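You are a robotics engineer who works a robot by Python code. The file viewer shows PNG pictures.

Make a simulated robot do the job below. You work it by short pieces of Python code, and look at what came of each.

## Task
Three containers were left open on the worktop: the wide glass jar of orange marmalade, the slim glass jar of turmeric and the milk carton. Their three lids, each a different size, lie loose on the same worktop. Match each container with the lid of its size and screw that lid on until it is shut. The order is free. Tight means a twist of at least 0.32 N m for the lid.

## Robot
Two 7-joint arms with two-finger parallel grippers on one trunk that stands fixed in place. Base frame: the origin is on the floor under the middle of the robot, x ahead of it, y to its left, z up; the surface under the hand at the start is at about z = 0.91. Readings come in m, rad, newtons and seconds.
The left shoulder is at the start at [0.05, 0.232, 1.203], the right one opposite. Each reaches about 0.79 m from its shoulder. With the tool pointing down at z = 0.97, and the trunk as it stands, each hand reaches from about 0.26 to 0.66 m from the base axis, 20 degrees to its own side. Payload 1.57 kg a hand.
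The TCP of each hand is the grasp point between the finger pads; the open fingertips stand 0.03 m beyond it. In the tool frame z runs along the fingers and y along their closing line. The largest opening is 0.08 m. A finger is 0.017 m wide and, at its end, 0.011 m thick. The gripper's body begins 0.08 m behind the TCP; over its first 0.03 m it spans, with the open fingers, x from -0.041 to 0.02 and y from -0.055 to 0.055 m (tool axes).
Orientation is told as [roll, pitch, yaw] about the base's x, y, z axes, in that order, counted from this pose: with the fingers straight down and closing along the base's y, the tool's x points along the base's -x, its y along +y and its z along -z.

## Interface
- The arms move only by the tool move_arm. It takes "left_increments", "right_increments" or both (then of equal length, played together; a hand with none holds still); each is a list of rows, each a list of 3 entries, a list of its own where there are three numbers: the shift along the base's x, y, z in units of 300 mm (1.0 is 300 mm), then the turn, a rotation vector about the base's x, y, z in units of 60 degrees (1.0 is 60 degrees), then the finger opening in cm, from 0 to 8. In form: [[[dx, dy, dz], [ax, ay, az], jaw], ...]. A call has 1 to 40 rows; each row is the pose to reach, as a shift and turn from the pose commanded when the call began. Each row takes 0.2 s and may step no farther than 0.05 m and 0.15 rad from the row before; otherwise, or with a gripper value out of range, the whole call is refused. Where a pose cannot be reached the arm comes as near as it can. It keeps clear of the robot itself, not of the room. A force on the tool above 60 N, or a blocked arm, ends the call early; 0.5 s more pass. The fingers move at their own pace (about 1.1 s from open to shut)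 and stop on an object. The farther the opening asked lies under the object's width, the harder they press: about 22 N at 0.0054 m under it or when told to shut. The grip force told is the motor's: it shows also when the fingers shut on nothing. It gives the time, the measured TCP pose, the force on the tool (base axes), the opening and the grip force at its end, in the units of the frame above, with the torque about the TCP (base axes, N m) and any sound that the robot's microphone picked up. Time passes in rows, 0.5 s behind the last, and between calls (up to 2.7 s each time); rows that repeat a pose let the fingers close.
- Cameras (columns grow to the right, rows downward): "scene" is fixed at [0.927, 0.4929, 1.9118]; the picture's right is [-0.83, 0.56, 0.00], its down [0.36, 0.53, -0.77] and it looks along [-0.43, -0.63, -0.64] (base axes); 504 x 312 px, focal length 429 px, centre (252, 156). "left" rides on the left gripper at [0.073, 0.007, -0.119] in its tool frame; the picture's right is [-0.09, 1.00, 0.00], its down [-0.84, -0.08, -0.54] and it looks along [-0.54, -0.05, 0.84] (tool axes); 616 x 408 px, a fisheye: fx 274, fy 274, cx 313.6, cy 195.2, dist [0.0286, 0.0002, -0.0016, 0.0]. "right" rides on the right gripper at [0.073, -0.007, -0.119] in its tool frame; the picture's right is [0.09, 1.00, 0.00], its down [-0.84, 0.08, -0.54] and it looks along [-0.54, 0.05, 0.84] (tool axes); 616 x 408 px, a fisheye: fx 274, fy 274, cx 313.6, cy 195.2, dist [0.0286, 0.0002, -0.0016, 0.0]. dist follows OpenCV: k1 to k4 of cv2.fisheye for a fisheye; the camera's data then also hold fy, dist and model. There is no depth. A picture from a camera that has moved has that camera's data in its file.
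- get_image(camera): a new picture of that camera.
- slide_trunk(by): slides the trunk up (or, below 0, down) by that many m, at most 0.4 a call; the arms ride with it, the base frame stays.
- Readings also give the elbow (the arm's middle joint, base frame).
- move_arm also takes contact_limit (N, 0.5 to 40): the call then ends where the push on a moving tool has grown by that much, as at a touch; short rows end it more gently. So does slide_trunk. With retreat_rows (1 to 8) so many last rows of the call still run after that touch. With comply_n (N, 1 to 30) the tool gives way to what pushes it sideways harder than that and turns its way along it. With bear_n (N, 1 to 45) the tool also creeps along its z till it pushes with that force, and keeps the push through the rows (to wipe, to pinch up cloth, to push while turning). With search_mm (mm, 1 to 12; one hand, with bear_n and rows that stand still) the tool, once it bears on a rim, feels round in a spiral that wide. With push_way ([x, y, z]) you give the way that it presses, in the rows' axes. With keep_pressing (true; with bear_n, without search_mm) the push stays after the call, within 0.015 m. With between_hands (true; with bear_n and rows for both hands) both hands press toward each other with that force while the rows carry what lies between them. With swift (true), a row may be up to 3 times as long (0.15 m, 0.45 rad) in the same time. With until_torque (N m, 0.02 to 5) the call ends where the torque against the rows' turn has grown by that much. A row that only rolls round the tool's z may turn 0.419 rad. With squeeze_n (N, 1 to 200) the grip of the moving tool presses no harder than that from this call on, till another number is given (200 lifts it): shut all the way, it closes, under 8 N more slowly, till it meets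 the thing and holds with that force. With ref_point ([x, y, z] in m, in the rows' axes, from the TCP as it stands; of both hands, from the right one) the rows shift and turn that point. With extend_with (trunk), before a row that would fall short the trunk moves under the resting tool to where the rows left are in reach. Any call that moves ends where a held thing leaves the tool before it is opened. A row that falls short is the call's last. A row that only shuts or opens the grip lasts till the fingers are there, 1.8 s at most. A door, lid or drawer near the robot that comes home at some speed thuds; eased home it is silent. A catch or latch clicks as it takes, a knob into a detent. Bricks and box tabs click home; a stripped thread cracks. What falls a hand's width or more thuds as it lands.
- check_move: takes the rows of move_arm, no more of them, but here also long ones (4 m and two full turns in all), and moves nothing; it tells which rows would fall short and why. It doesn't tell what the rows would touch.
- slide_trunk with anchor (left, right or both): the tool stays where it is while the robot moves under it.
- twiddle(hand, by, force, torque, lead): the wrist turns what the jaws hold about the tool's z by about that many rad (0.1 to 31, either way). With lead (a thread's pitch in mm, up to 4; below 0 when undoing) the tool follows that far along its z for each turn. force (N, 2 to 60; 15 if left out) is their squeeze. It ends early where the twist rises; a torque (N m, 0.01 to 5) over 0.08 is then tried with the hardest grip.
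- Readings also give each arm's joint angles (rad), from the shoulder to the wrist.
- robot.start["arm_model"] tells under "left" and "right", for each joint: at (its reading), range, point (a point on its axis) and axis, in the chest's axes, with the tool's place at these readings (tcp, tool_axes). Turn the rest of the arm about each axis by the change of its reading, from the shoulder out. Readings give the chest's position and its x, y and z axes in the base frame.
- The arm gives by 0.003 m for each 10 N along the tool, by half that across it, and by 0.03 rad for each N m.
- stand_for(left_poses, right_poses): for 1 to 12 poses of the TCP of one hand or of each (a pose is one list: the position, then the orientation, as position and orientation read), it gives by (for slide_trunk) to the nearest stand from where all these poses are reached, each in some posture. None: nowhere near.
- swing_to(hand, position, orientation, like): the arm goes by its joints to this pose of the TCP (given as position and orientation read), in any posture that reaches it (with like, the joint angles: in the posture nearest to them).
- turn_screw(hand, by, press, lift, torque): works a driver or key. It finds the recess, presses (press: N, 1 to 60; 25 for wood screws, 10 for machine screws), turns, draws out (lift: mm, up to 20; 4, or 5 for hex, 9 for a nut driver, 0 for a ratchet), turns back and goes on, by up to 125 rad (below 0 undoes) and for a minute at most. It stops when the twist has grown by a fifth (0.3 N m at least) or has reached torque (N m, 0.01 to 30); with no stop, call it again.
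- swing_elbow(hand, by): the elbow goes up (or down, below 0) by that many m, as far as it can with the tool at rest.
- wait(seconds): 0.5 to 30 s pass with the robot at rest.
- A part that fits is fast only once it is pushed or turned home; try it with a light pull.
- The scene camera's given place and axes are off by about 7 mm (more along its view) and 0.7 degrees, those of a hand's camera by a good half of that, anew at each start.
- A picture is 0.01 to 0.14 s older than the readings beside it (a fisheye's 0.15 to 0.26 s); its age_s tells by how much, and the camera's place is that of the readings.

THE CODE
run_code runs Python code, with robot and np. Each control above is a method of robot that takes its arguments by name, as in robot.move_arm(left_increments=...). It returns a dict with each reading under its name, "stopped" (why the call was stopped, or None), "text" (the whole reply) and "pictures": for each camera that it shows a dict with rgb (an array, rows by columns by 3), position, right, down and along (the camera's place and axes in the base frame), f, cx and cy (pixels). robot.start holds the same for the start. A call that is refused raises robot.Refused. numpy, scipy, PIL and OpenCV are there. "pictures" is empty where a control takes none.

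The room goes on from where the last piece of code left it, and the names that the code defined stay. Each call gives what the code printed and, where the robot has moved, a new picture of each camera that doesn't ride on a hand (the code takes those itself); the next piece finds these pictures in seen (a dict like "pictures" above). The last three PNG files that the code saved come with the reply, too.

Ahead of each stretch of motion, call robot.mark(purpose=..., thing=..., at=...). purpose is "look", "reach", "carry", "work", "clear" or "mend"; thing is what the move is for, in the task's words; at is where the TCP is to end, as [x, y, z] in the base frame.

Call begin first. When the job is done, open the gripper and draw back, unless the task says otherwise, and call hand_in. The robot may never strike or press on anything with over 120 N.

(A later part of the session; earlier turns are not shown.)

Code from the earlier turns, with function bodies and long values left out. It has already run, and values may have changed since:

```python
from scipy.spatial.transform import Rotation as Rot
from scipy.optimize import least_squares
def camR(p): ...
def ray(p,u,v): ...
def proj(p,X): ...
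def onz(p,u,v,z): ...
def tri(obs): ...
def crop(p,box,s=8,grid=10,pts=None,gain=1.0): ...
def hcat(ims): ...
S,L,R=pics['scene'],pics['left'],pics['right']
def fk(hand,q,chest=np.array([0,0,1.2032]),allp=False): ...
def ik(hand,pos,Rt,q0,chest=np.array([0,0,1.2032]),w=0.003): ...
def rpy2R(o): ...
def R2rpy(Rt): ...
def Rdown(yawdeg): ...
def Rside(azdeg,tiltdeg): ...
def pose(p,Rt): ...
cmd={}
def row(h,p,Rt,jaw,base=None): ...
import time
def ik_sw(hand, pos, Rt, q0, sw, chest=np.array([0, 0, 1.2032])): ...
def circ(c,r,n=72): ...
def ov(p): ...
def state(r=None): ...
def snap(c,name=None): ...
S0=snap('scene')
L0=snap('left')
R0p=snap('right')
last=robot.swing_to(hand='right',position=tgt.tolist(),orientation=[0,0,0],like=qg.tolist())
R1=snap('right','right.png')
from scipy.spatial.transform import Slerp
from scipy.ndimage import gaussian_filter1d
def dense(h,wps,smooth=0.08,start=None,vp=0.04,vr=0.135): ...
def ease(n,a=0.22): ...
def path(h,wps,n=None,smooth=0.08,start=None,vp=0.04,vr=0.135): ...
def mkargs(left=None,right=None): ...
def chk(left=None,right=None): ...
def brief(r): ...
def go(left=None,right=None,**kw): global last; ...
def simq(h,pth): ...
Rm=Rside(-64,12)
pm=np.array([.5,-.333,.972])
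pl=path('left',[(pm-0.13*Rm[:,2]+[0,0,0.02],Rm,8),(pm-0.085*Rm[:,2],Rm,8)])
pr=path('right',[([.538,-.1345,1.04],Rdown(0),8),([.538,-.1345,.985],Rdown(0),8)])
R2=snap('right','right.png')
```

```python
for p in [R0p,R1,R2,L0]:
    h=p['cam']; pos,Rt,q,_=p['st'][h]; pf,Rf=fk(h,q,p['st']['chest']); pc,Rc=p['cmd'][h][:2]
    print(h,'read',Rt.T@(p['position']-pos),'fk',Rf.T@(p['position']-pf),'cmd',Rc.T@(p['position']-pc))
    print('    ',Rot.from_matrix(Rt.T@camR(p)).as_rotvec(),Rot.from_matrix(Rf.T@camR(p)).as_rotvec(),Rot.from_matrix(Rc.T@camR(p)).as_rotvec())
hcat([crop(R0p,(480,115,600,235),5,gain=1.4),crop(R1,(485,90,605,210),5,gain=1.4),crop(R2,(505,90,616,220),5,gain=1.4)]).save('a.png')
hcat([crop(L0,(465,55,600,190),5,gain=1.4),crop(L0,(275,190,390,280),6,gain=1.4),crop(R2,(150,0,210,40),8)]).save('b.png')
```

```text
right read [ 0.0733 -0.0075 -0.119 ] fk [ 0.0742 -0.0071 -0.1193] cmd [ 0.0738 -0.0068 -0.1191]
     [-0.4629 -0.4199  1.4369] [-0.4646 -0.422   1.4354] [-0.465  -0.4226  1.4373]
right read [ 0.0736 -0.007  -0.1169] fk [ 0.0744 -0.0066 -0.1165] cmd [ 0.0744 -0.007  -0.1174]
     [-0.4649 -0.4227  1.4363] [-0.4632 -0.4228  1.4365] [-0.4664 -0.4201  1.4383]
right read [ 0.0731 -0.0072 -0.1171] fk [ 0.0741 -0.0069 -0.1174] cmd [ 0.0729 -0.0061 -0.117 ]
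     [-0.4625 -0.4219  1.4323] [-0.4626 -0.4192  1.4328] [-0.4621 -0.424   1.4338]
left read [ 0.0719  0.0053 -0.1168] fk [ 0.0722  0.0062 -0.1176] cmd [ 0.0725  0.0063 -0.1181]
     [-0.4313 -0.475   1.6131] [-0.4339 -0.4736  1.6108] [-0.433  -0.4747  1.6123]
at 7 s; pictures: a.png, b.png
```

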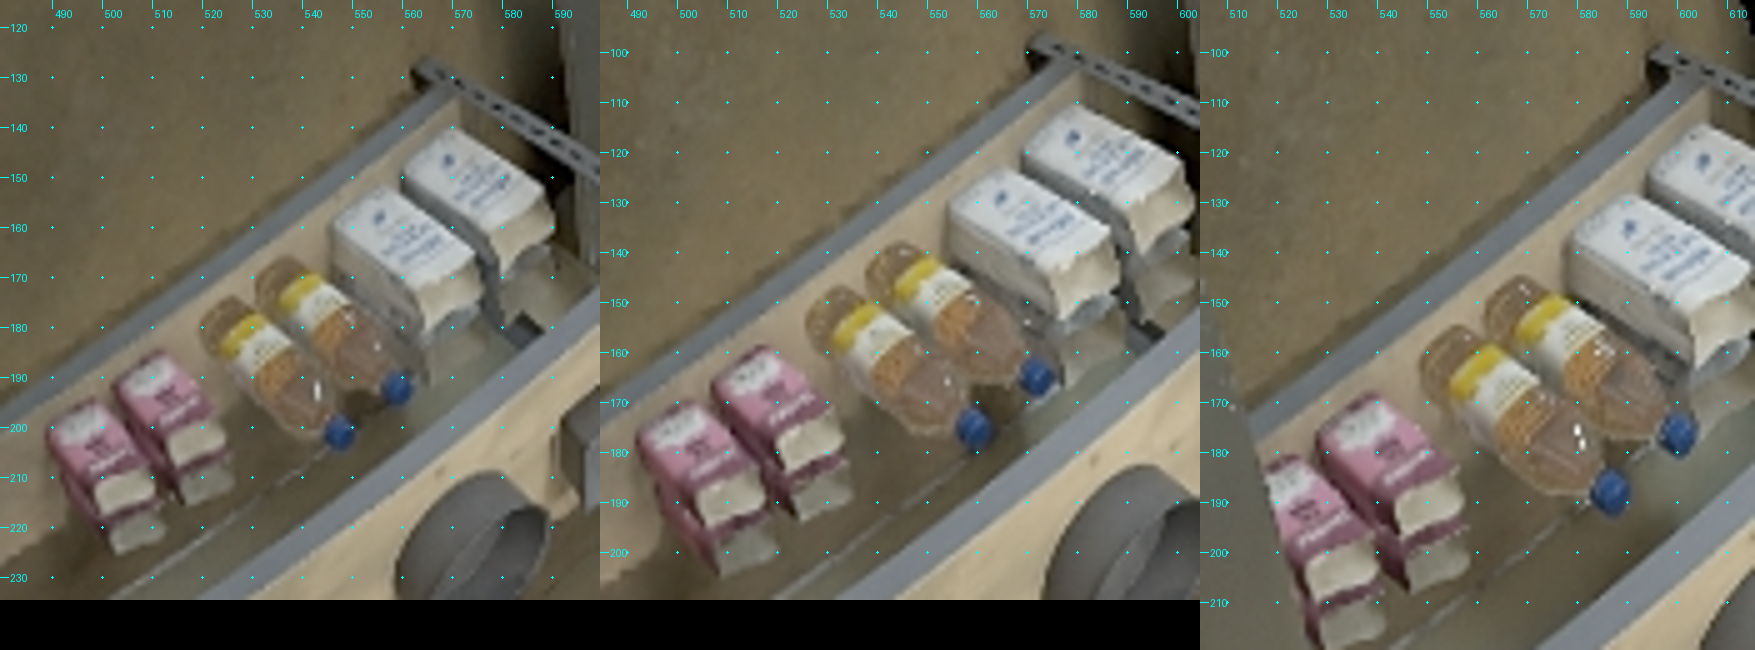

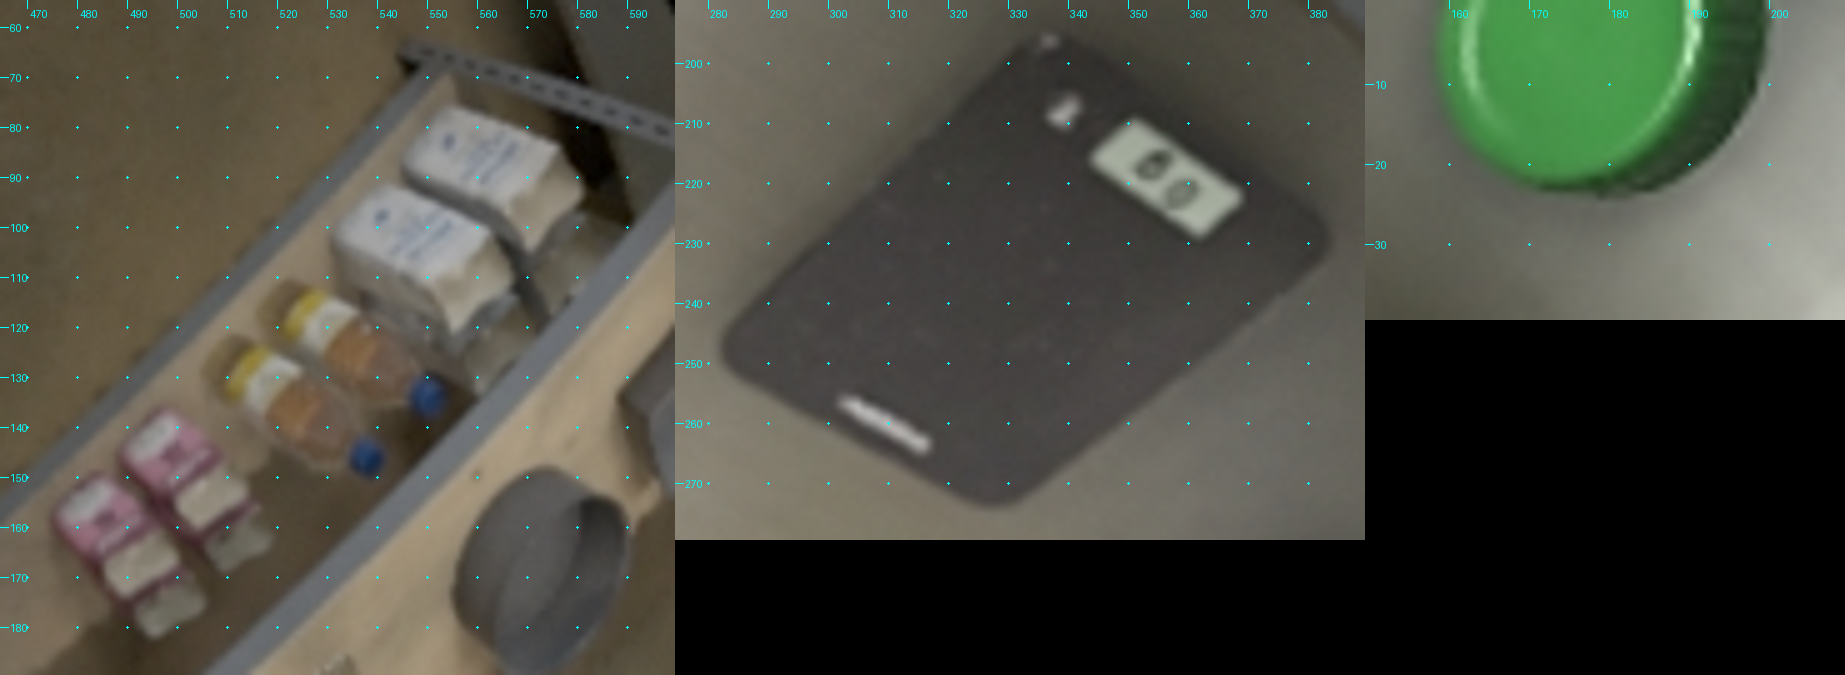

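```python
def nomR(sg):
    M=np.array([[sg*0.0916,0.9958,0],[-0.8369,sg*0.077,-0.5419],[-0.5396,sg*0.0497,0.8405]]).T
    U,_,Vt=np.linalg.svd(M); return U@Vt
NOM={'left':(np.array([.073,.007,-.1185]),nomR(-1)),'right':(np.array([.073,-.007,-.1185]),nomR(1))}
def toolpose(p,h=None):
    h=h or p['cam']; pos,Rt,q,_=p['st'][h]; pf,Rf=fk(h,q,p['st']['chest']); pc,Rc=p['cmd'][h][:2]
    Ps=[pos,pf];Rs=[Rt,Rf];w=[1,1]
    if np.linalg.norm(pc-pos)<0.002: Ps.append(pc);Rs.append(Rc);w.append(1)
    if h==p['cam']:
        Rk=camR(p)@NOM[h][1].T; Ps.append(p['position']-Rk@NOM[h][0]); Rs.append(Rk); w.append(0.6)
    return np.average(Ps,0,w),Rot.from_matrix(Rs).mean(w).as_matrix()
CAL={c:np.zeros(6) for c in ['left','right','scene']}
def calib(p,cal=None,dp=None):
    cal=cal or CAL; c=p['cam']; d=cal[c]
    if dp is None: dp=p.get('dp',np.zeros(6))
    if c=='scene':
        Rc=camR(p); pos=p['position']+Rc@d[:3]; Rc=Rc@Rot.from_rotvec(d[3:]).as_matrix()
    else:
        if 'tp' not in p: p['tp']=toolpose(p)
        tp,Rt=p['tp']; tp=tp+dp[:3]; Rt=Rot.from_rotvec(dp[3:]).as_matrix()@Rt
        t0,Rn=NOM[c]; pos=tp+Rt@(t0+Rn@d[:3]); Rc=Rt@Rn@Rot.from_rotvec(d[3:]).as_matrix()
    o=dict(p); o.update(position=pos,right=Rc[:,0],down=Rc[:,1],along=Rc[:,2]); return o
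PTS={'orange':[(S0,256.7,189.2),(L0,158.2,105.6),(R0p,304,127)],
'green':[(S0,249.9,218.7),(L0,205.6,136.6),(R0p,343.6,170.7),(R1,269.2,53)],
'goldc':[(S0,240.6,256.3),(L0,260.4,174.2),(R0p,380.5,214.3),(R1,334.9,128),(R2,315,152.5)],
'c_tl':[(S0,171.7,133.3),(L0,84.3,247.3),(R1,28,191)],
'c_tr':[(S0,194.8,131.5),(L0,77.5,223),(R1,23.5,140)],
'c_br':[(S0,194,118.5),(L0,54.5,212.5)],
'spout':[(S0,182.9,123),(L0,66.3,234.5)],
'c_base_l':[(S0,181,187),(L0,132.7,188),(R1,125.3,120)],
'c_base_r':[(S0,200,184.6),(L0,132,167),(R1,132.5,86)],
'barn':[(S0,186.4,169.8),(L0,117.7,197),(R1,102,123)],
'logo':[(L0,309.3,260.2),(R0p,385,290.6),(R1,356,261.5)],
'b1':[(R0p,547.3,201.2),(R1,559.4,175.4),(R2,586.6,188.2),(L0,537.8,146)],
'b2':[(R0p,558.9,192),(R1,571.8,165.1),(R2,600.2,176.4),(L0,550.2,134.2)],
'f1':[(R0p,555.6,157.6),(R1,564.1,132.7),(R2,590.5,135.2),(L0,541,97.7)],
'f2':[(R0p,569.2,146.6),(R1,579.2,119.4),(R2,605.3,121.6),(L0,554.2,82.9)],
}
CIR={'gold_top':([.538,-.1345,.925,.031],[(R2,[(272.8,150),(357,150),(315,188.3),(277,167),(290,181.5),(340,181),(352,166),(300,114),(330,113.3)]),(R1,[(355.3,127),(335,146.5),(320,141),(349,141),(315,131)])]),
'gold_bot':([.538,-.1345,.912,.031],[(R2,[(315,105.4),(300,108),(290,113.3),(280,124),(330,108),(345,118)]),(R1,[(334,105.8),(324,108.5),(317,115)])]),
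'marm_top':([.5,-.333,1.02,.027],[(R1,[(152.3,110),(155,99),(162,91.5),(170,89.3),(180,92.5),(188,101),(192,112),(189,124),(182,131),(173,133),(163,129),(155,120)]),(L0,[(144,186),(146,180),(150,178),(162,185),(166.3,193),(164,198.5),(158,200.5),(148,195)])]),
}
TIPS={'right':[(245.6,149.6),(246.5,176.5),(388.6,161.5),(382.6,186.5)],'left':[(242.6,151.5),(247.8,176),(380.2,138.3),(379.5,164.3)]}
def circres(pc,c,uv):
    uv=np.array(uv,float); C=proj(pc,circ(c[:3],c[3],90)); C2=np.roll(C,-1,0); M=(C+C2)/2
    i=np.argmin(((uv[:,None]-M[None])**2).sum(2),1); t=C2[i]-C[i]; t/=np.linalg.norm(t,axis=1)[:,None]; d=uv-M[i]
    return d[:,0]*t[:,1]-d[:,1]*t[:,0]
def BA(extra=None,verbose=True):
    ims=[]
    for o in list(PTS.values())+[v[1] for v in CIR.values()]:
        for e in o:
            if not any(e[0] is i for i in ims): ims.append(e[0])
    x0=[];ix={}
    def add(k,v): ix[k]=slice(len(x0),len(x0)+len(v)); x0.extend(v)
    for c in CAL: add(c,CAL[c])
    for i,p in enumerate(ims):
        if p['cam']!='scene': add(id(p),np.zeros(6))
    for k,o in PTS.items(): add(k,tri([(calib(p),u,v) for p,u,v in o])[0])
    for k,(c,o) in CIR.items(): add(k,c)
    add('tip',[0,0,0,0])
    def f(x,rep=False):
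        g=lambda k:x[ix[k]]; cal={c:g(c) for c in CAL}; r=[]
        pc={id(p):calib(p,cal,g(id(p)) if id(p) in ix else None) for p in ims}
        for c in CAL: r.append(cal[c]/(np.array([.004,.004,.008,.008,.008,.008])*(1.2 if c=='scene' else .7)))
        for p in ims:
            if id(p) in ix: r.append(g(id(p))/[.0004,.0004,.0004,.001,.001,.001])
        for k,o in PTS.items():
            e=np.array([proj(pc[id(p)],g(k))[0]-[u,v] for p,u,v in o]); r.append(e.ravel()/.5)
            if rep: print(k,g(k),e.round(1).tolist())
        for k,(c,o) in CIR.items():
            e=[circres(pc[id(p)],g(k),uv) for p,uv in o]; r+= [a/.7 for a in e]
            if rep: print(k,g(k),[round(float(np.sqrt((a**2).mean())),2) for a in e])
        t=g('tip'); r.append(t/[.0005,.0005,.001,.0003])
        for h,p in (('right',R0p),('left',L0)):
            pp=calib(p,cal,np.zeros(6)); tp,Rt=p['tp']
            X=np.array([tp+Rt@np.array([sx*(.0085+t[0])+t[3],sy*(.04+t[1]),.03+t[2]]) for sy in (-1,1) for sx in (1,-1)])
            e=proj(pp,X)-TIPS[h]; r.append(e.ravel()/.5)
            if rep: print('tips',h,e.round(1).tolist(),t)
        if extra: r.append(np.array(extra(g,pc,cal)))
        return np.concatenate(r)
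    s=least_squares(f,np.array(x0,float),x_scale=0.001,loss='soft_l1',f_scale=2,max_nfev=30)
    if verbose: f(s.x,True)
    sd=np.sqrt(np.diag(np.linalg.pinv(s.jac.T@s.jac)))
    for c in CAL: CAL[c]=s.x[ix[c]]; print(c,CAL[c],sd[ix[c]])
    for p in ims:
        if id(p) in ix: p['dp']=s.x[ix[id(p)]]
    return {k:s.x[v] for k,v in ix.items()},{k:sd[v] for k,v in ix.items()}
def ex1(g,pc,cal): return list((g('gold_top')-g('gold_bot'))[[0,1,3]]/0.0002)
t0=time.time(); G,SD=BA(ex1); print(SD['gold_top'],SD['gold_bot'],SD['marm_top'],time.time()-t0)
```

```text
orange [ 0.36   -0.3186  0.9247] [[0.2, 0.1], [-0.1, 0.4], [0.0, -0.3]]
green [ 0.4448 -0.2341  0.9182] [[-0.0, -0.2], [-0.1, 0.1], [0.0, -0.3], [0.1, 0.2]]
goldc [ 0.5445 -0.1346  0.9192] [[-0.3, -0.0], [0.1, -0.1], [0.4, 0.0], [0.1, 0.1], [-0.1, -0.1]]
c_tl [ 0.5514 -0.4853  1.129 ] [[0.0, 0.2], [-0.3, 0.3], [0.1, -0.1]]
c_tr [ 0.4901 -0.4561  1.1289] [[-0.0, -0.2], [-0.0, -0.0], [0.1, 0.0]]
c_br [ 0.462  -0.5119  1.1298] [[0.1, 0.4], [-0.3, 0.1]]
spout [ 0.5069 -0.4968  1.1414] [[0.0, 0.2], [-0.1, 0.0]]
c_base_l [ 0.5489 -0.4853  0.9066] [[-0.0, -0.1], [0.2, -0.1], [-0.1, 0.0]]
c_base_r [ 0.4915 -0.4602  0.9058] [[-0.0, -0.1], [-0.1, -0.2], [0.1, 0.1]]
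barn [ 0.5273 -0.4712  0.9827] [[-0.0, -0.1], [0.3, -0.2], [-0.2, 0.1]]
logo [ 0.8049 -0.0575  0.9276] [[-0.1, -0.3], [-0.0, -0.1], [0.1, 0.3]]
b1 [0.7877 1.1463 0.3538] [[-0.0, 0.0], [-0.2, 0.3], [0.2, -0.3], [0.1, -0.0]]
b2 [0.7176 1.2231 0.3506] [[0.2, 0.1], [0.0, 0.5], [-0.1, -0.0], [-0.2, -0.6]]
f1 [0.5815 1.3242 0.128 ] [[-0.3, 0.4], [0.5, -2.6], [-0.4, 0.0], [0.3, 0.5]]
f2 [0.4781 1.41   0.1385] [[-0.1, 0.3], [-0.1, -1.4], [-0.1, 0.3], [0.3, 0.2]]
gold_top [ 0.5447 -0.1347  0.9184  0.0295] [0.4, 0.19]
gold_bot [ 0.5447 -0.1347  0.9025  0.0295] [0.17, 0.15]
marm_top [ 0.5043 -0.3336  1.0119  0.0261] [0.2, 0.46]
tips right [[0.0, -0.1], [-0.1, -0.5], [0.1, 0.2], [-0.2, 0.4]] [-0.      0.0006 -0.0005  0.    ]
tips left [[-0.2, -0.3], [0.4, -0.1], [-0.2, 0.2], [0.0, 0.1]] [-0.      0.0006 -0.0005  0.    ]
left [ 0.      0.0029  0.0036 -0.0055  0.0037  0.0071] [0.0004 0.0007 0.0022 0.0022 0.0021 0.0021]
right [-0.0016 -0.0033  0.0093  0.0009  0.0005 -0.0003] [0.0004 0.0007 0.0021 0.0023 0.0021 0.0023]
scene [-0.0019  0.0019  0.0164 -0.0076 -0.0018  0.0052] [0.0044 0.0045 0.0063 0.0037 0.0035 0.0061]
[0.0018 0.0005 0.0041 0.0006] [0.0019 0.0005 0.0047 0.0006] [0.0017 0.0021 0.0041 0.0004] 5.252221584320068
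at 7 s; pictures: none, as the robot has not moved
```

```python
x,y=.5437,-.1347
pr=[([.541,y,.981],Rdown(0),7.7),([x,y,.976],Rdown(0),7.3)]+[([x,y,z],Rdown(0),7.0) for z in [.971,.966,.961,.956,.951,.947,.944]]+[([x,y,z],Rdown(0),7.0) for z in np.arange(.9425,.929,-.001)]
pr+=[([x,y,pr[-1][0][2]+.003],Rdown(0),7.0)]
go(right=pr,contact_limit=2.5,retreat_rows=1); print(last['text'])
R3=snap('right','right.png')
```

```text
t 11.1 stopped: None chest [0.0004, -0.0, 1.204]
  left [0.347, -0.0044, 1.3109] [0.001, -0.001, 0.001] F [-0.2, 0.4, 0.8] T [0.0, 0.04, 0.03] w 0.0797 0.0 q [2.293, 0.101, -1.428, 1.241, 2.229, -1.957, 1.326]
  right [0.5449, -0.1352, 0.9432] [-0.001, -0.001, -0.002] F [-0.8, -0.7, 0.2] T [-0.03, 0.02, 0.01] w 0.0703 0.1 q [1.681, 0.339, -1.965, 1.168, -1.328, 1.286, -2.368]
  * right joints allow a turn about the tool's z of : [5.585, -0.524]
  * a touch in row 16; it went on from row 24 : 
time: 11.1
left_position: [0.347, -0.0044, 1.3109]
left_orientation: [0.001, -0.001, 0.001]
left_force: [-0.2, 0.4, 0.8]
left_ft_torque: [0.0, 0.04, 0.03]
left_grip_width: 0.0797
left_gripper_force: 0.0
left_joint angles: [2.293, 0.101, -1.428, 1.241, 2.229, -1.957, 1.326]
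left_elbow: [0.2684, 0.242, 1.403]
right_position: [0.5449, -0.1352, 0.9432]
right_orientation: [-0.001, -0.001, -0.002]
right_force: [-0.8, -0.7, 0.2]
right_ft_torque: [-0.03, 0.02, 0.01]
right_grip_width: 0.0703
right_gripper_force: 0.1
right_joint angles: [1.681, 0.339, -1.965, 1.168, -1.328, 1.286, -2.368]
right_elbow: [0.3315, -0.3139, 1.2271]
right joints allow a turn about the tool's z of: [5.585, -0.524]
a touch in row 16; it went on from row 24
trunk travel left (down, up): [-0.372, 0.07]
chest position: [0.0004, -0.0, 1.204]
chest axes: [[1.0, 0.0, 0.0], [0.0, 1.0, 0.0], [0.0, 0.0, 1.0]]
at 11 s; pictures: scene, right.png
```

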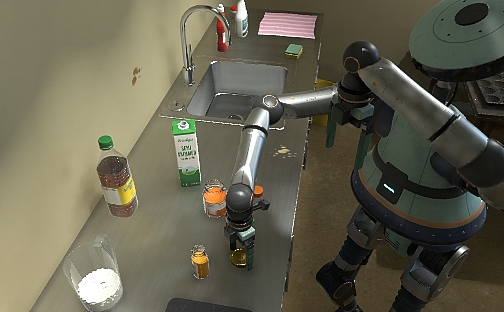

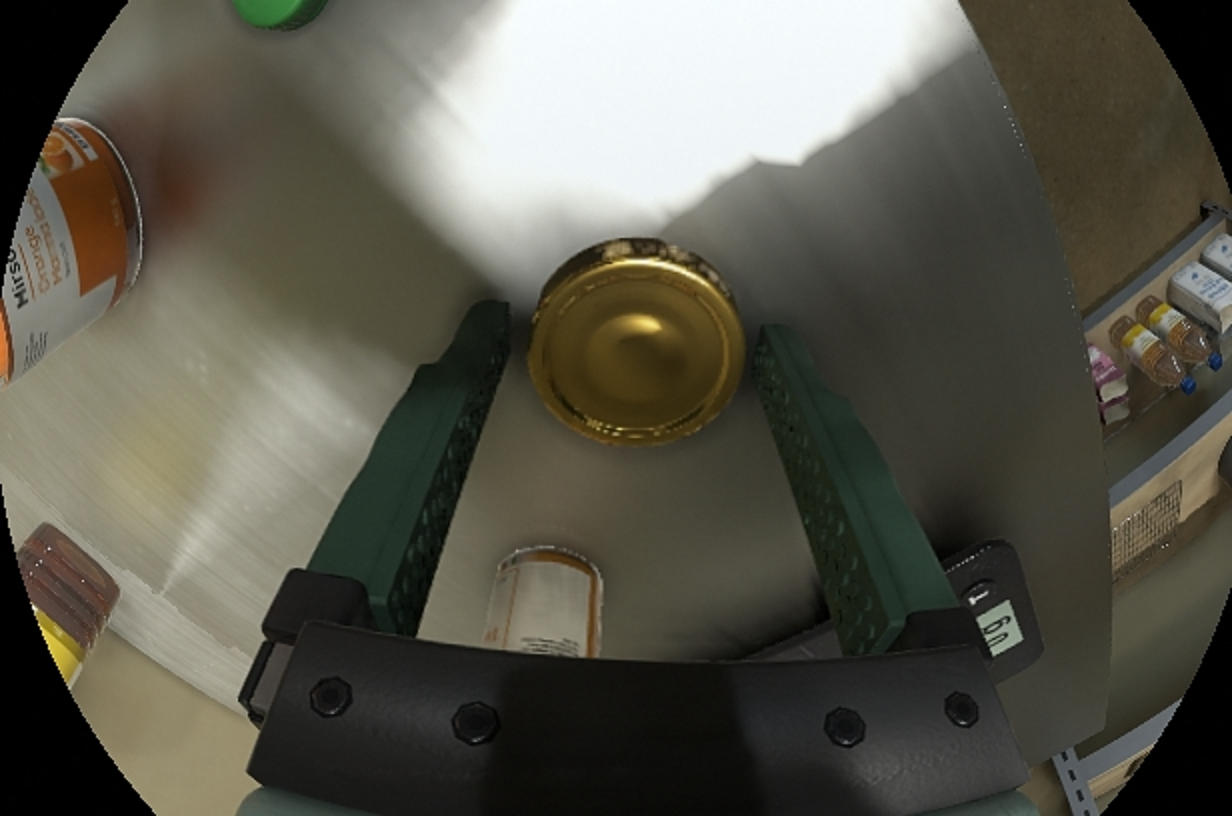

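```python
def resync(h,keepR=True):
    s=state(); pf,Rf=fk(h,s[h][2],s['chest'])
    cmd[h]=[(s[h][0]+pf)/2,Rot.from_matrix([s[h][1],Rf]).mean().as_matrix(),cmd[h][2]]
def go(left=None,right=None,**kw):
    global last
    last=robot.move_arm(**mkargs(left,right),**kw)
    for h,x in (('left',left),('right',right)):
        if x:
            cmd[h]=[np.array(x[-1][0],float),x[-1][1],x[-1][2]]
            if last['stopped'] or 'bear_n' in kw or 'comply_n' in kw or 'touch' in last['text'] or 'short' in last['text']: resync(h)
    brief(last); return last
resync('right'); print(cmd['right'][0],R2rpy(cmd['right'][1]))
crop(R3,(235,110,400,230),9,gain=1.4).save('a.png')
hcat([crop(R3,(0,50,90,200),6,gain=1.3),crop(R2,(0,45,125,195),6,gain=1.3)]).save('b.png')
```

```text
[ 0.5445 -0.1348  0.9429] [-0.0003 -0.0013 -0.001 ]
at 11 s; pictures: a.png, b.png
```

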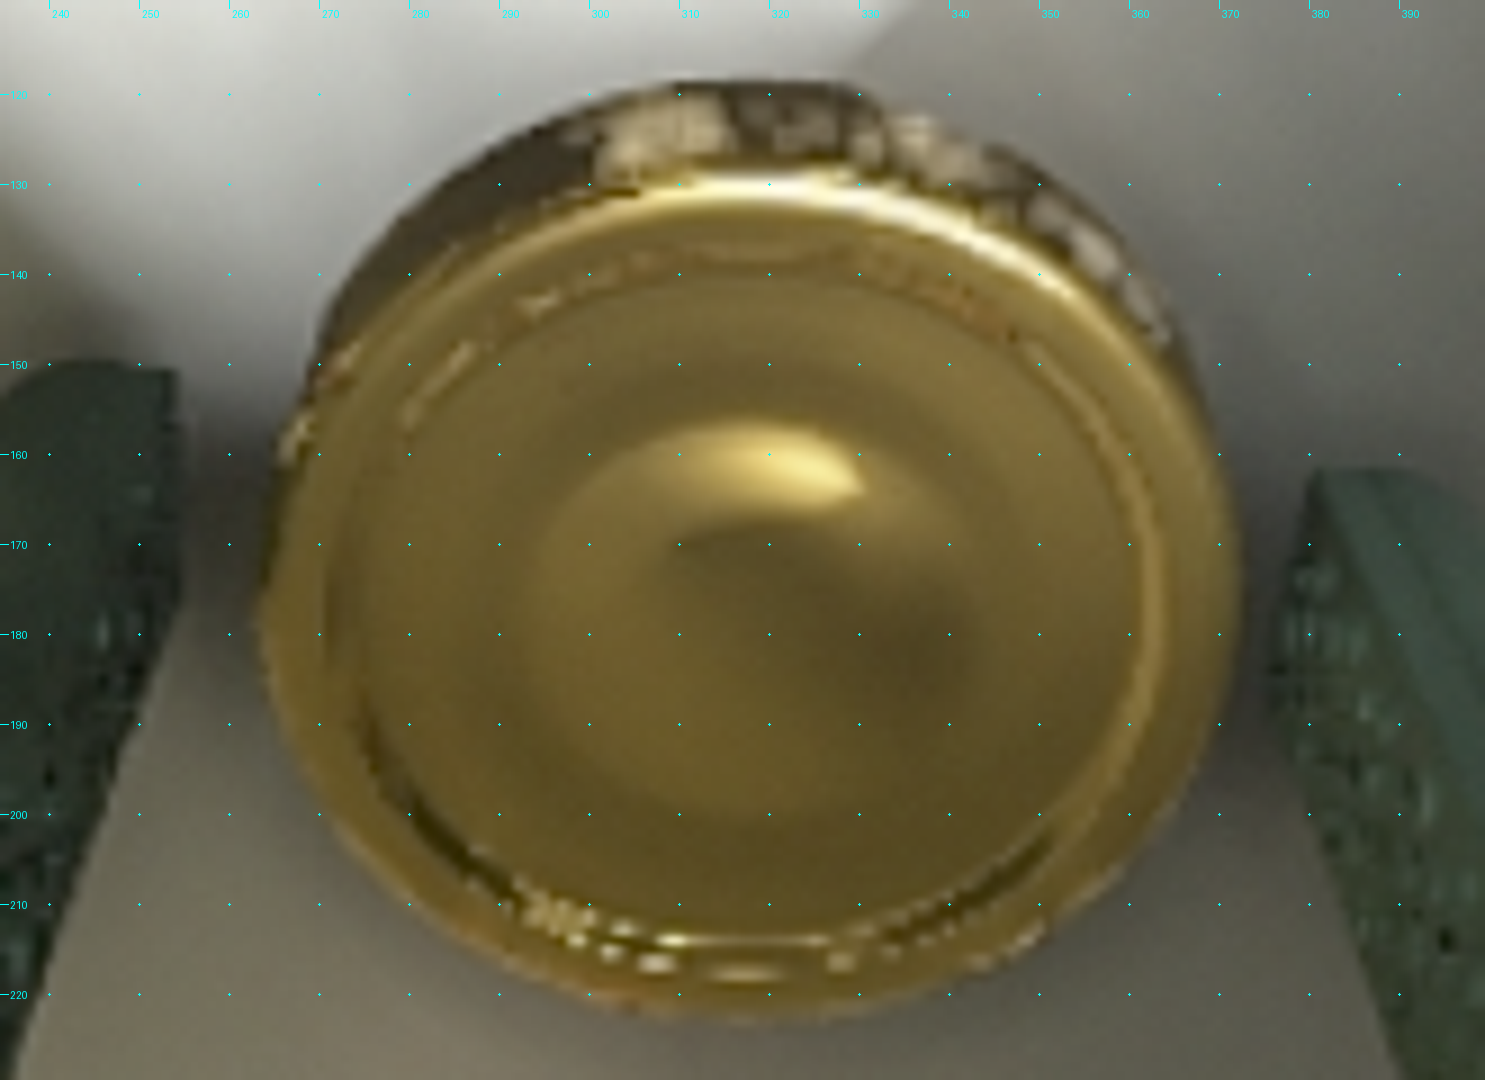

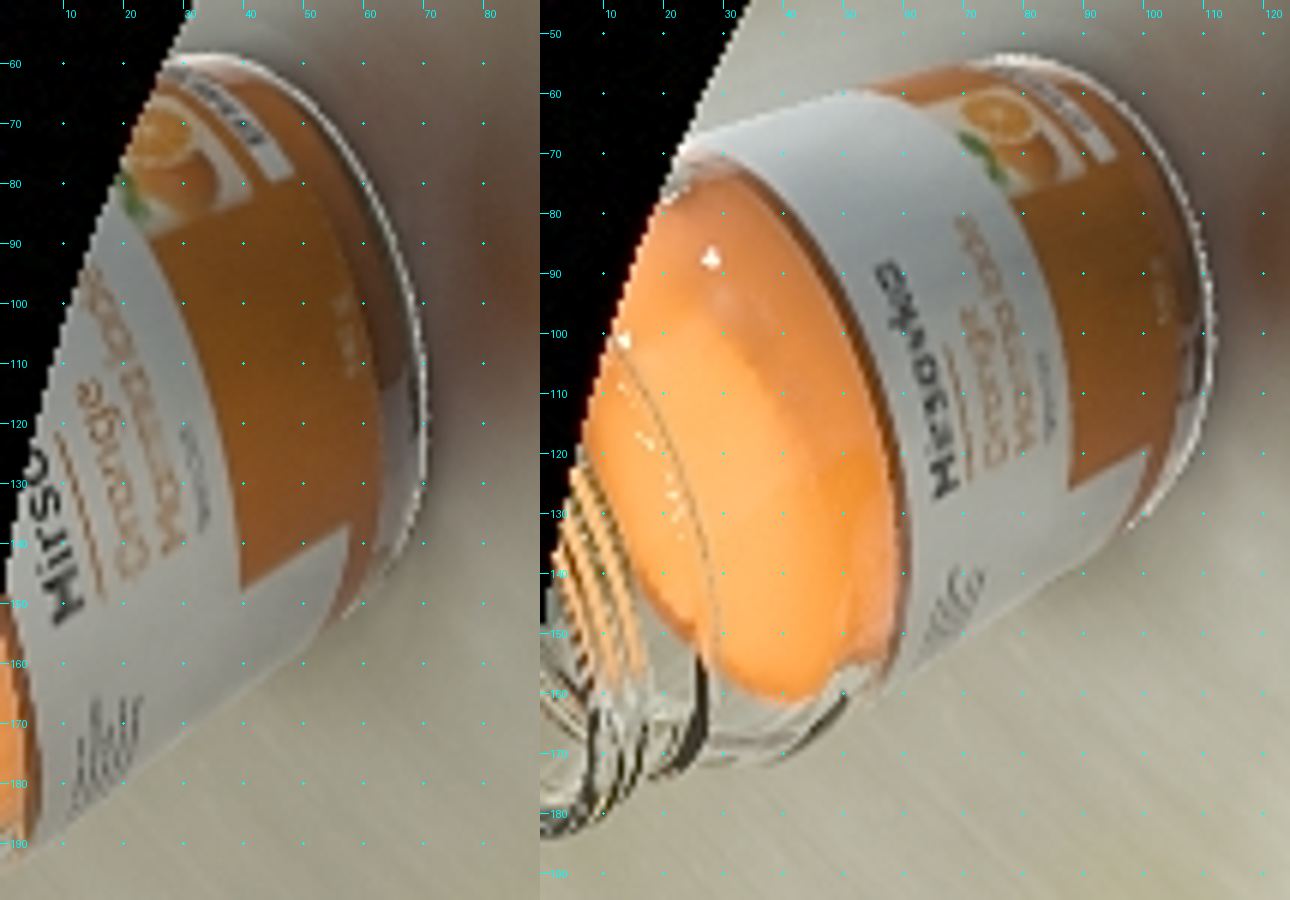

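```python
import inspect
R3['cmd']['right']=[cmd['right'][0].copy(),Rdown(0),7]
TIPO=[('right',R0p,.080,TIPS['right']),('left',L0,.0797,TIPS['left']),('right',R3,.0702,[(254.2,150.5),(254.6,177),(380.3,161.3),(375,186.3)])]
CYL={}
def cylres(pc,c,uv):
    out=[]
    for u,v in uv:
        d=ray(pc,u,v); o=pc['position']; n=np.array([-d[1],d[0]]); n/=np.linalg.norm(n); w=c[:2]-o[:2]
        t=(w@d[:2])/(d[:2]@d[:2]); out.append((abs(w@n)-c[2])/t*pc['f'])
    return np.array(out)
def BA(extra=None,verbose=True):
    ims=[]
    for o in list(PTS.values())+[v[1] for v in CIR.values()]+[v[1] for v in CYL.values()]:
        for e in o:
            if not any(e[0] is i for i in ims): ims.append(e[0])
    x0=[];ix={}
    def add(k,v): ix[k]=slice(len(x0),len(x0)+len(v)); x0.extend(v)
    for c in CAL: add(c,CAL[c])
    for i,p in enumerate(ims):
        if p['cam']!='scene': add(id(p),np.zeros(6))
    for k,o in PTS.items(): add(k,tri([(calib(p),u,v) for p,u,v in o])[0])
    for k,(c,o) in list(CIR.items())+list(CYL.items()): add(k,c)
    add('tip',[0,0,0,0])
    def f(x,rep=False):
        g=lambda k:x[ix[k]]; cal={c:g(c) for c in CAL}; r=[]
        pc={id(p):calib(p,cal,g(id(p)) if id(p) in ix else None) for p in ims}
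        for c in CAL: r.append(cal[c]/(np.array([.004,.004,.008,.008,.008,.008])*(1.2 if c=='scene' else .7)))
        for p in ims:
            if id(p) in ix: r.append(g(id(p))/[.0004,.0004,.0004,.001,.001,.001])
        for k,o in PTS.items():
            e=np.array([proj(pc[id(p)],g(k))[0]-[u,v] for p,u,v in o]); r.append(e.ravel()/.5)
            if rep: print(k,g(k),e.round(1).tolist())
        for D,fn in ((CIR,circres),(CYL,cylres)):
          for k,(c,o) in D.items():
            e=[fn(pc[id(p)],g(k),uv) for p,uv in o]; r+= [a/.7 for a in e]
            if rep: print(k,g(k),[round(float(np.sqrt((a**2).mean())),2) for a in e])
        t=g('tip'); r.append(t/[.001,.002,.003,.0003])
        for h,p,w,uv in TIPO:
            pp=calib(p,cal,np.zeros(6)); tp,Rt=p['tp']
            X=np.array([tp+Rt@np.array([sx*(.0085+t[0])+t[3],sy*(w/2+t[1]),.03+t[2]]) for sy in (-1,1) for sx in (1,-1)])
            e=np.nan_to_num(proj(pp,X)-np.array(uv,float)); r.append(e.ravel()/.5)
            if rep: print('tips',h,e.round(1).tolist(),t)
        if extra: r.append(np.array(extra(g,pc,cal)))
        return np.concatenate(r)
    s=least_squares(f,np.array(x0,float),x_scale=0.001,loss='soft_l1',f_scale=2,max_nfev=30)
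    if verbose: f(s.x,True)
    sd=np.sqrt(np.diag(np.linalg.pinv(s.jac.T@s.jac)))
    for c in CAL: CAL[c]=s.x[ix[c]]; print(c,CAL[c],sd[ix[c]])
    for p in ims:
        if id(p) in ix: p['dp']=s.x[ix[id(p)]]
    return {k:s.x[v] for k,v in ix.items()},{k:sd[v] for k,v in ix.items()}
CIR['gold_top'][1].append((R3,[(263,180),(372.5,176),(318,222.8),(270,199),(290,217),(345,217.5),(365,199),(290,135.5),(345,133)]))
CIR['gold_bot'][1].append((R3,[(315,118.3),(300,121),(290,125.5),(278,135),(345,125.5),(358,136)]))
PTS['goldc'].append((R3,317.8,179.3))
PTS['lab1']=[(R3,39.7,148),(R2,87.7,126.3)]; PTS['lab2']=[(R3,57.5,136.7),(R2,101,118.5)]; PTS['lab3']=[(R3,41.7,82.8),(R2,90.2,74.2)]
PTS['f1']=[o for o in PTS['f1'] if o[0] is not R1];PTS['f2']=[o for o in PTS['f2'] if o[0] is not R1]
CYL['marm']=([.503,-.3335,.036],[(R2,[(30,66),(45,61),(65,55.5),(62,157.2),(75,149),(90,139.3)]),(R3,[(10,186),(30,172),(47,160.5)]),(R1,[(180,75.3),(190,71.3),(212,114.5),(206,120.5)])])
def ex1(g,pc,cal): return list((g('gold_top')-g('gold_bot'))[[0,1,3]]/0.0002)+[(g('c_base_l')[2]-.91)/.001,(g('c_base_r')[2]-.91)/.001,(g('gold_bot')[2]-.9098)/.0015]+list((g('marm')[:2]-g('marm_top')[:2])/.0003)+list((g('goldc')[:2]-g('gold_top')[:2])/.0004)
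G,SD=BA(ex1); print(SD['gold_top'],SD['marm'])
```

```text
orange [ 0.3597 -0.3181  0.9276] [[0.2, 0.2], [-0.2, 0.5], [0.1, -0.3]]
green [ 0.4446 -0.2336  0.9215] [[-0.1, -0.0], [-0.2, 0.2], [0.1, -0.3], [0.1, 0.1]]
goldc [ 0.5433 -0.1346  0.9243] [[-0.2, -0.3], [-0.3, 0.1], [0.5, 0.1], [0.1, -0.2], [-0.1, -0.1], [0.1, -0.1]]
c_tl [ 0.55   -0.4842  1.1316] [[0.1, 0.1], [-0.3, 0.2], [0.1, -0.0]]
c_tr [ 0.489  -0.4551  1.1314] [[0.0, -0.2], [-0.0, -0.1], [0.1, 0.1]]
c_br [ 0.4611 -0.5108  1.1323] [[0.1, 0.4], [-0.3, 0.1]]
spout [ 0.5058 -0.4956  1.144 ] [[0.0, 0.1], [-0.1, 0.0]]
c_base_l [ 0.5481 -0.4838  0.9101] [[-0.1, -0.0], [0.2, -0.1], [-0.1, -0.0]]
c_base_r [ 0.4907 -0.4583  0.91  ] [[0.0, -0.1], [-0.1, -0.0], [0.1, 0.1]]
barn [ 0.5263 -0.4697  0.9861] [[-0.0, -0.1], [0.3, -0.1], [-0.2, 0.0]]
logo [ 0.8041 -0.0575  0.9319] [[-0.1, -0.0], [-0.1, -0.2], [0.1, 0.2]]
b1 [0.7875 1.1416 0.3632] [[-0.2, 0.1], [-0.2, -0.0], [0.2, -0.2], [0.2, 0.2]]
b2 [0.7177 1.2178 0.3601] [[0.1, 0.2], [0.1, 0.2], [-0.1, 0.0], [-0.1, -0.4]]
f1 [0.5779 1.3081 0.1468] [[-0.2, 0.3], [0.0, -0.5], [0.3, 0.2]]
f2 [0.477  1.3959 0.1535] [[-0.2, 0.2], [0.0, -0.2], [0.2, 0.0]]
lab1 [ 0.5191 -0.2927  0.9511] [[-0.0, -0.0], [0.0, 0.0]]
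lab2 [ 0.5191 -0.2932  0.935 ] [[-0.0, -0.1], [0.0, 0.1]]
lab3 [ 0.4852 -0.2961  0.9358] [[0.0, 0.2], [-0.0, -0.3]]
gold_top [ 0.543  -0.1346  0.9255  0.0291] [0.68, 0.18, 0.58]
gold_bot [ 0.543  -0.1347  0.9101  0.0292] [0.21, 0.19, 0.21]
marm_top [ 0.5051 -0.3353  1.0108  0.0264] [0.24, 0.56]
marm [ 0.5052 -0.3353  0.0365] [0.75, 1.05, 0.37]
tips right [[0.0, 0.2], [-0.1, -0.3], [0.1, 0.4], [-0.2, 0.5]] [ 0.      0.0011 -0.0012  0.    ]
tips left [[-0.2, -0.2], [0.5, -0.0], [-0.2, 0.2], [0.1, 0.0]] [ 0.      0.0011 -0.0012  0.    ]
tips right [[-0.1, -0.2], [-0.1, -0.3], [0.4, -0.3], [-0.2, -0.0]] [ 0.      0.0011 -0.0012  0.    ]
left [-0.0001  0.0033  0.0015 -0.0071  0.0041  0.0078] [0.0004 0.0011 0.0021 0.0021 0.0019 0.0019]
right [-0.0018 -0.0032  0.0067 -0.0018  0.0017  0.0005] [0.0003 0.0011 0.002  0.0021 0.0018 0.002 ]
scene [-0.0014  0.0005  0.0202 -0.0072 -0.0017  0.0055] [0.0044 0.0043 0.0063 0.0035 0.0034 0.0055]
[0.0014 0.0004 0.0016 0.0003] [0.0015 0.0014 0.0003]
at 11 s; pictures: none, as the robot has not moved
```

```python
pg=np.array([.5432,-.1347,.942])
go(right=[(pg,Rdown(0),6.6),(pg,Rdown(0),0.0)])
R4=snap('right')
if 0.05<last['right_grip_width']<0.064:
    Rm=Rside(-64,12); pm=np.array([.505,-.3345,.970])
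    pl=path('left',[(pm-0.14*Rm[:,2]+[0,0,0.015],Rm,8),(pm-0.085*Rm[:,2],Rm,8)],n=22)
    pr=path('right',[(pg+[0,0,0.09],Rdown(0),0),([.54,-.21,1.085],Rdown(0),0),([.53,-.305,1.085],Rdown(0),0)],n=14)
    robot.mark(purpose='carry',thing='gold lid to the marmalade jar',at=[.505,-.3345,1.045])
    if chk(pl,pr): go(pl,pr)
    R5=snap('right','right.png'); L5=snap('left','left.png')
```

```text
t 12.0 stopped: None chest [0.0004, -0.0, 1.204]
  left [0.347, -0.0044, 1.3109] [0.001, -0.001, 0.001] F [1.0, 0.5, -0.2] T [0.06, 0.01, 0.02] w 0.0797 0.0 q [2.293, 0.101, -1.428, 1.241, 2.229, -1.957, 1.326]
  right [0.5435, -0.134, 0.9413] [0.001, -0.002, -0.002] F [0.0, 0.4, -0.9] T [0.01, -0.01, -0.02] w 0.0602 21.8 q [1.682, 0.346, -1.967, 1.182, -1.332, 1.283, -2.361]
  * right joints allow a turn about the tool's z of : [5.585, -0.524]
check: every row is in reach
t 16.9 stopped: None chest [0.0003, 0.0001, 1.2043]
  left [0.4686, -0.2596, 0.9869] [-0.004, 1.362, 2.018] F [-0.4, 0.3, 0.4] T [0.04, 0.0, -0.01] w 0.0797 0.0 q [1.522, -0.169, -2.14, 1.325, 2.513, 0.478, 2.433]
  right [0.5301, -0.304, 1.0849] [0.001, -0.002, -0.002] F [0.4, 0.2, 0.2] T [-0.02, 0.0, 0.01] w 0.0602 21.6 q [1.955, 0.737, -1.915, 1.251, -1.281, 1.585, -2.674]
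  * left joints allow a turn about the tool's z of : [5.934, -1.396]
  * right joints allow a turn about the tool's z of : [5.76, -0.349]
at 17 s; pictures: scene, right.png, left.png
```

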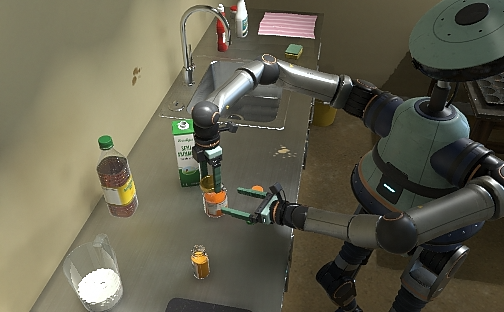

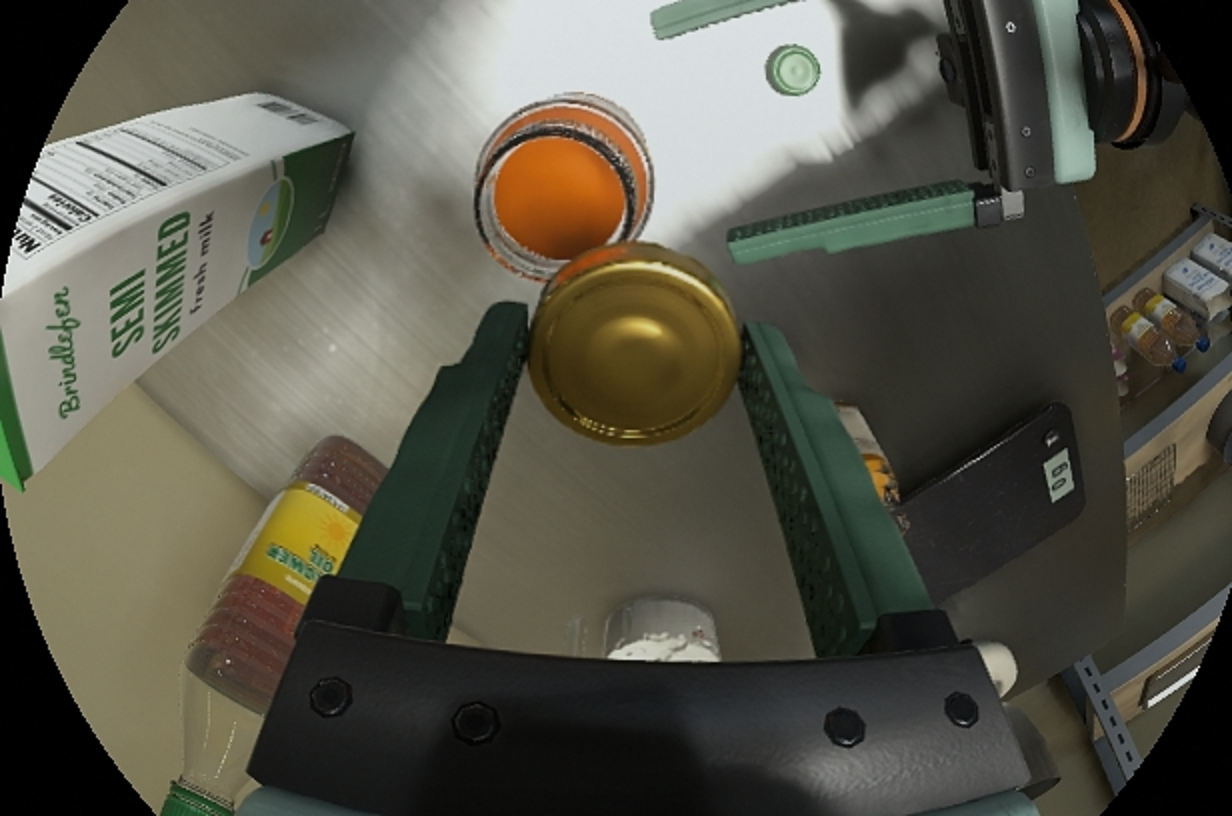

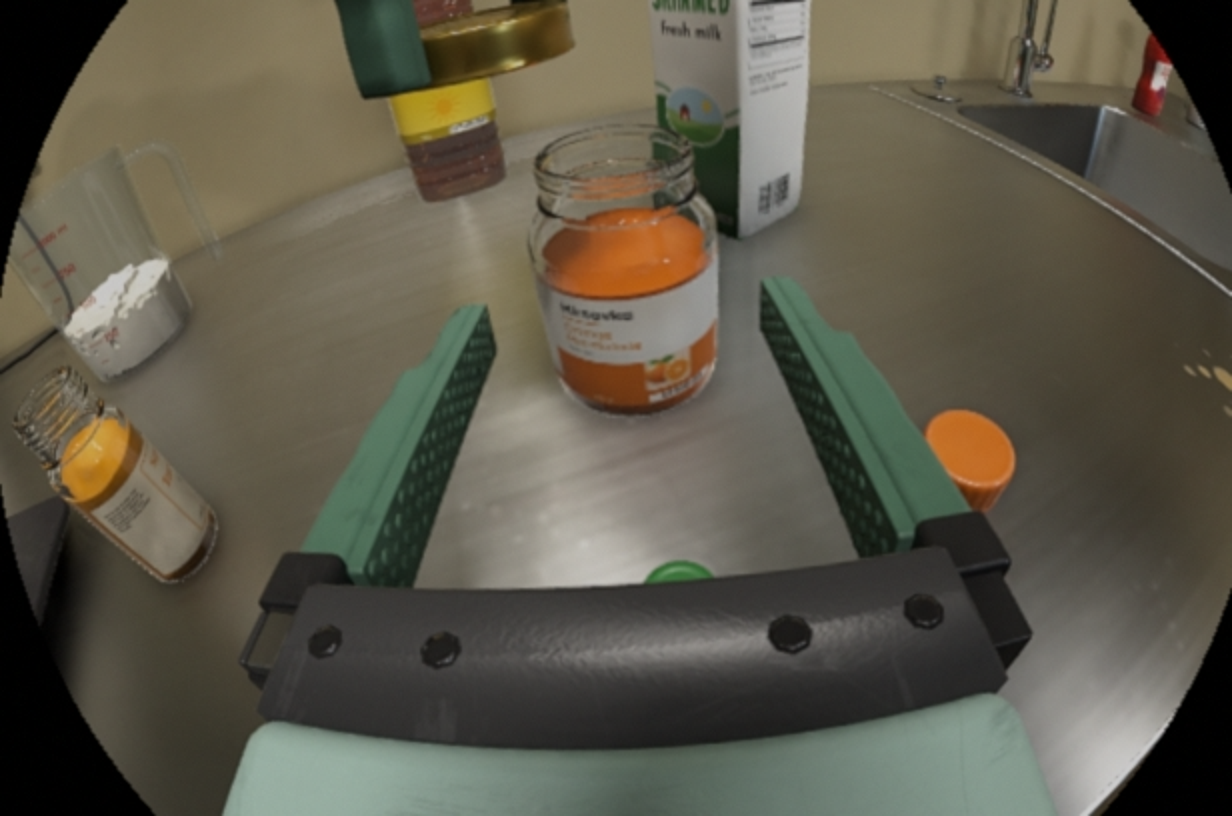

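```python
def ovj(p,c,zt,rt=.0264,rb=.0365):
    pc=calib(p); return [(proj(pc,circ([c[0],c[1],zt],rt)),'red'),(proj(pc,circ([c[0],c[1],.965],rb)),'blue')]
crop(R5,(225,35,380,160),9,10,ovj(R5,G['marm'],1.0108)).save('a.png')
crop(L5,(250,50,375,215),8,10,ovj(L5,G['marm'],1.0108),gain=1.3).save('b.png')
crop(R5,(240,110,395,230),9,gain=1.4).save('c.png')
```

```text
at 17 s; pictures: a.png, b.png, c.png
```

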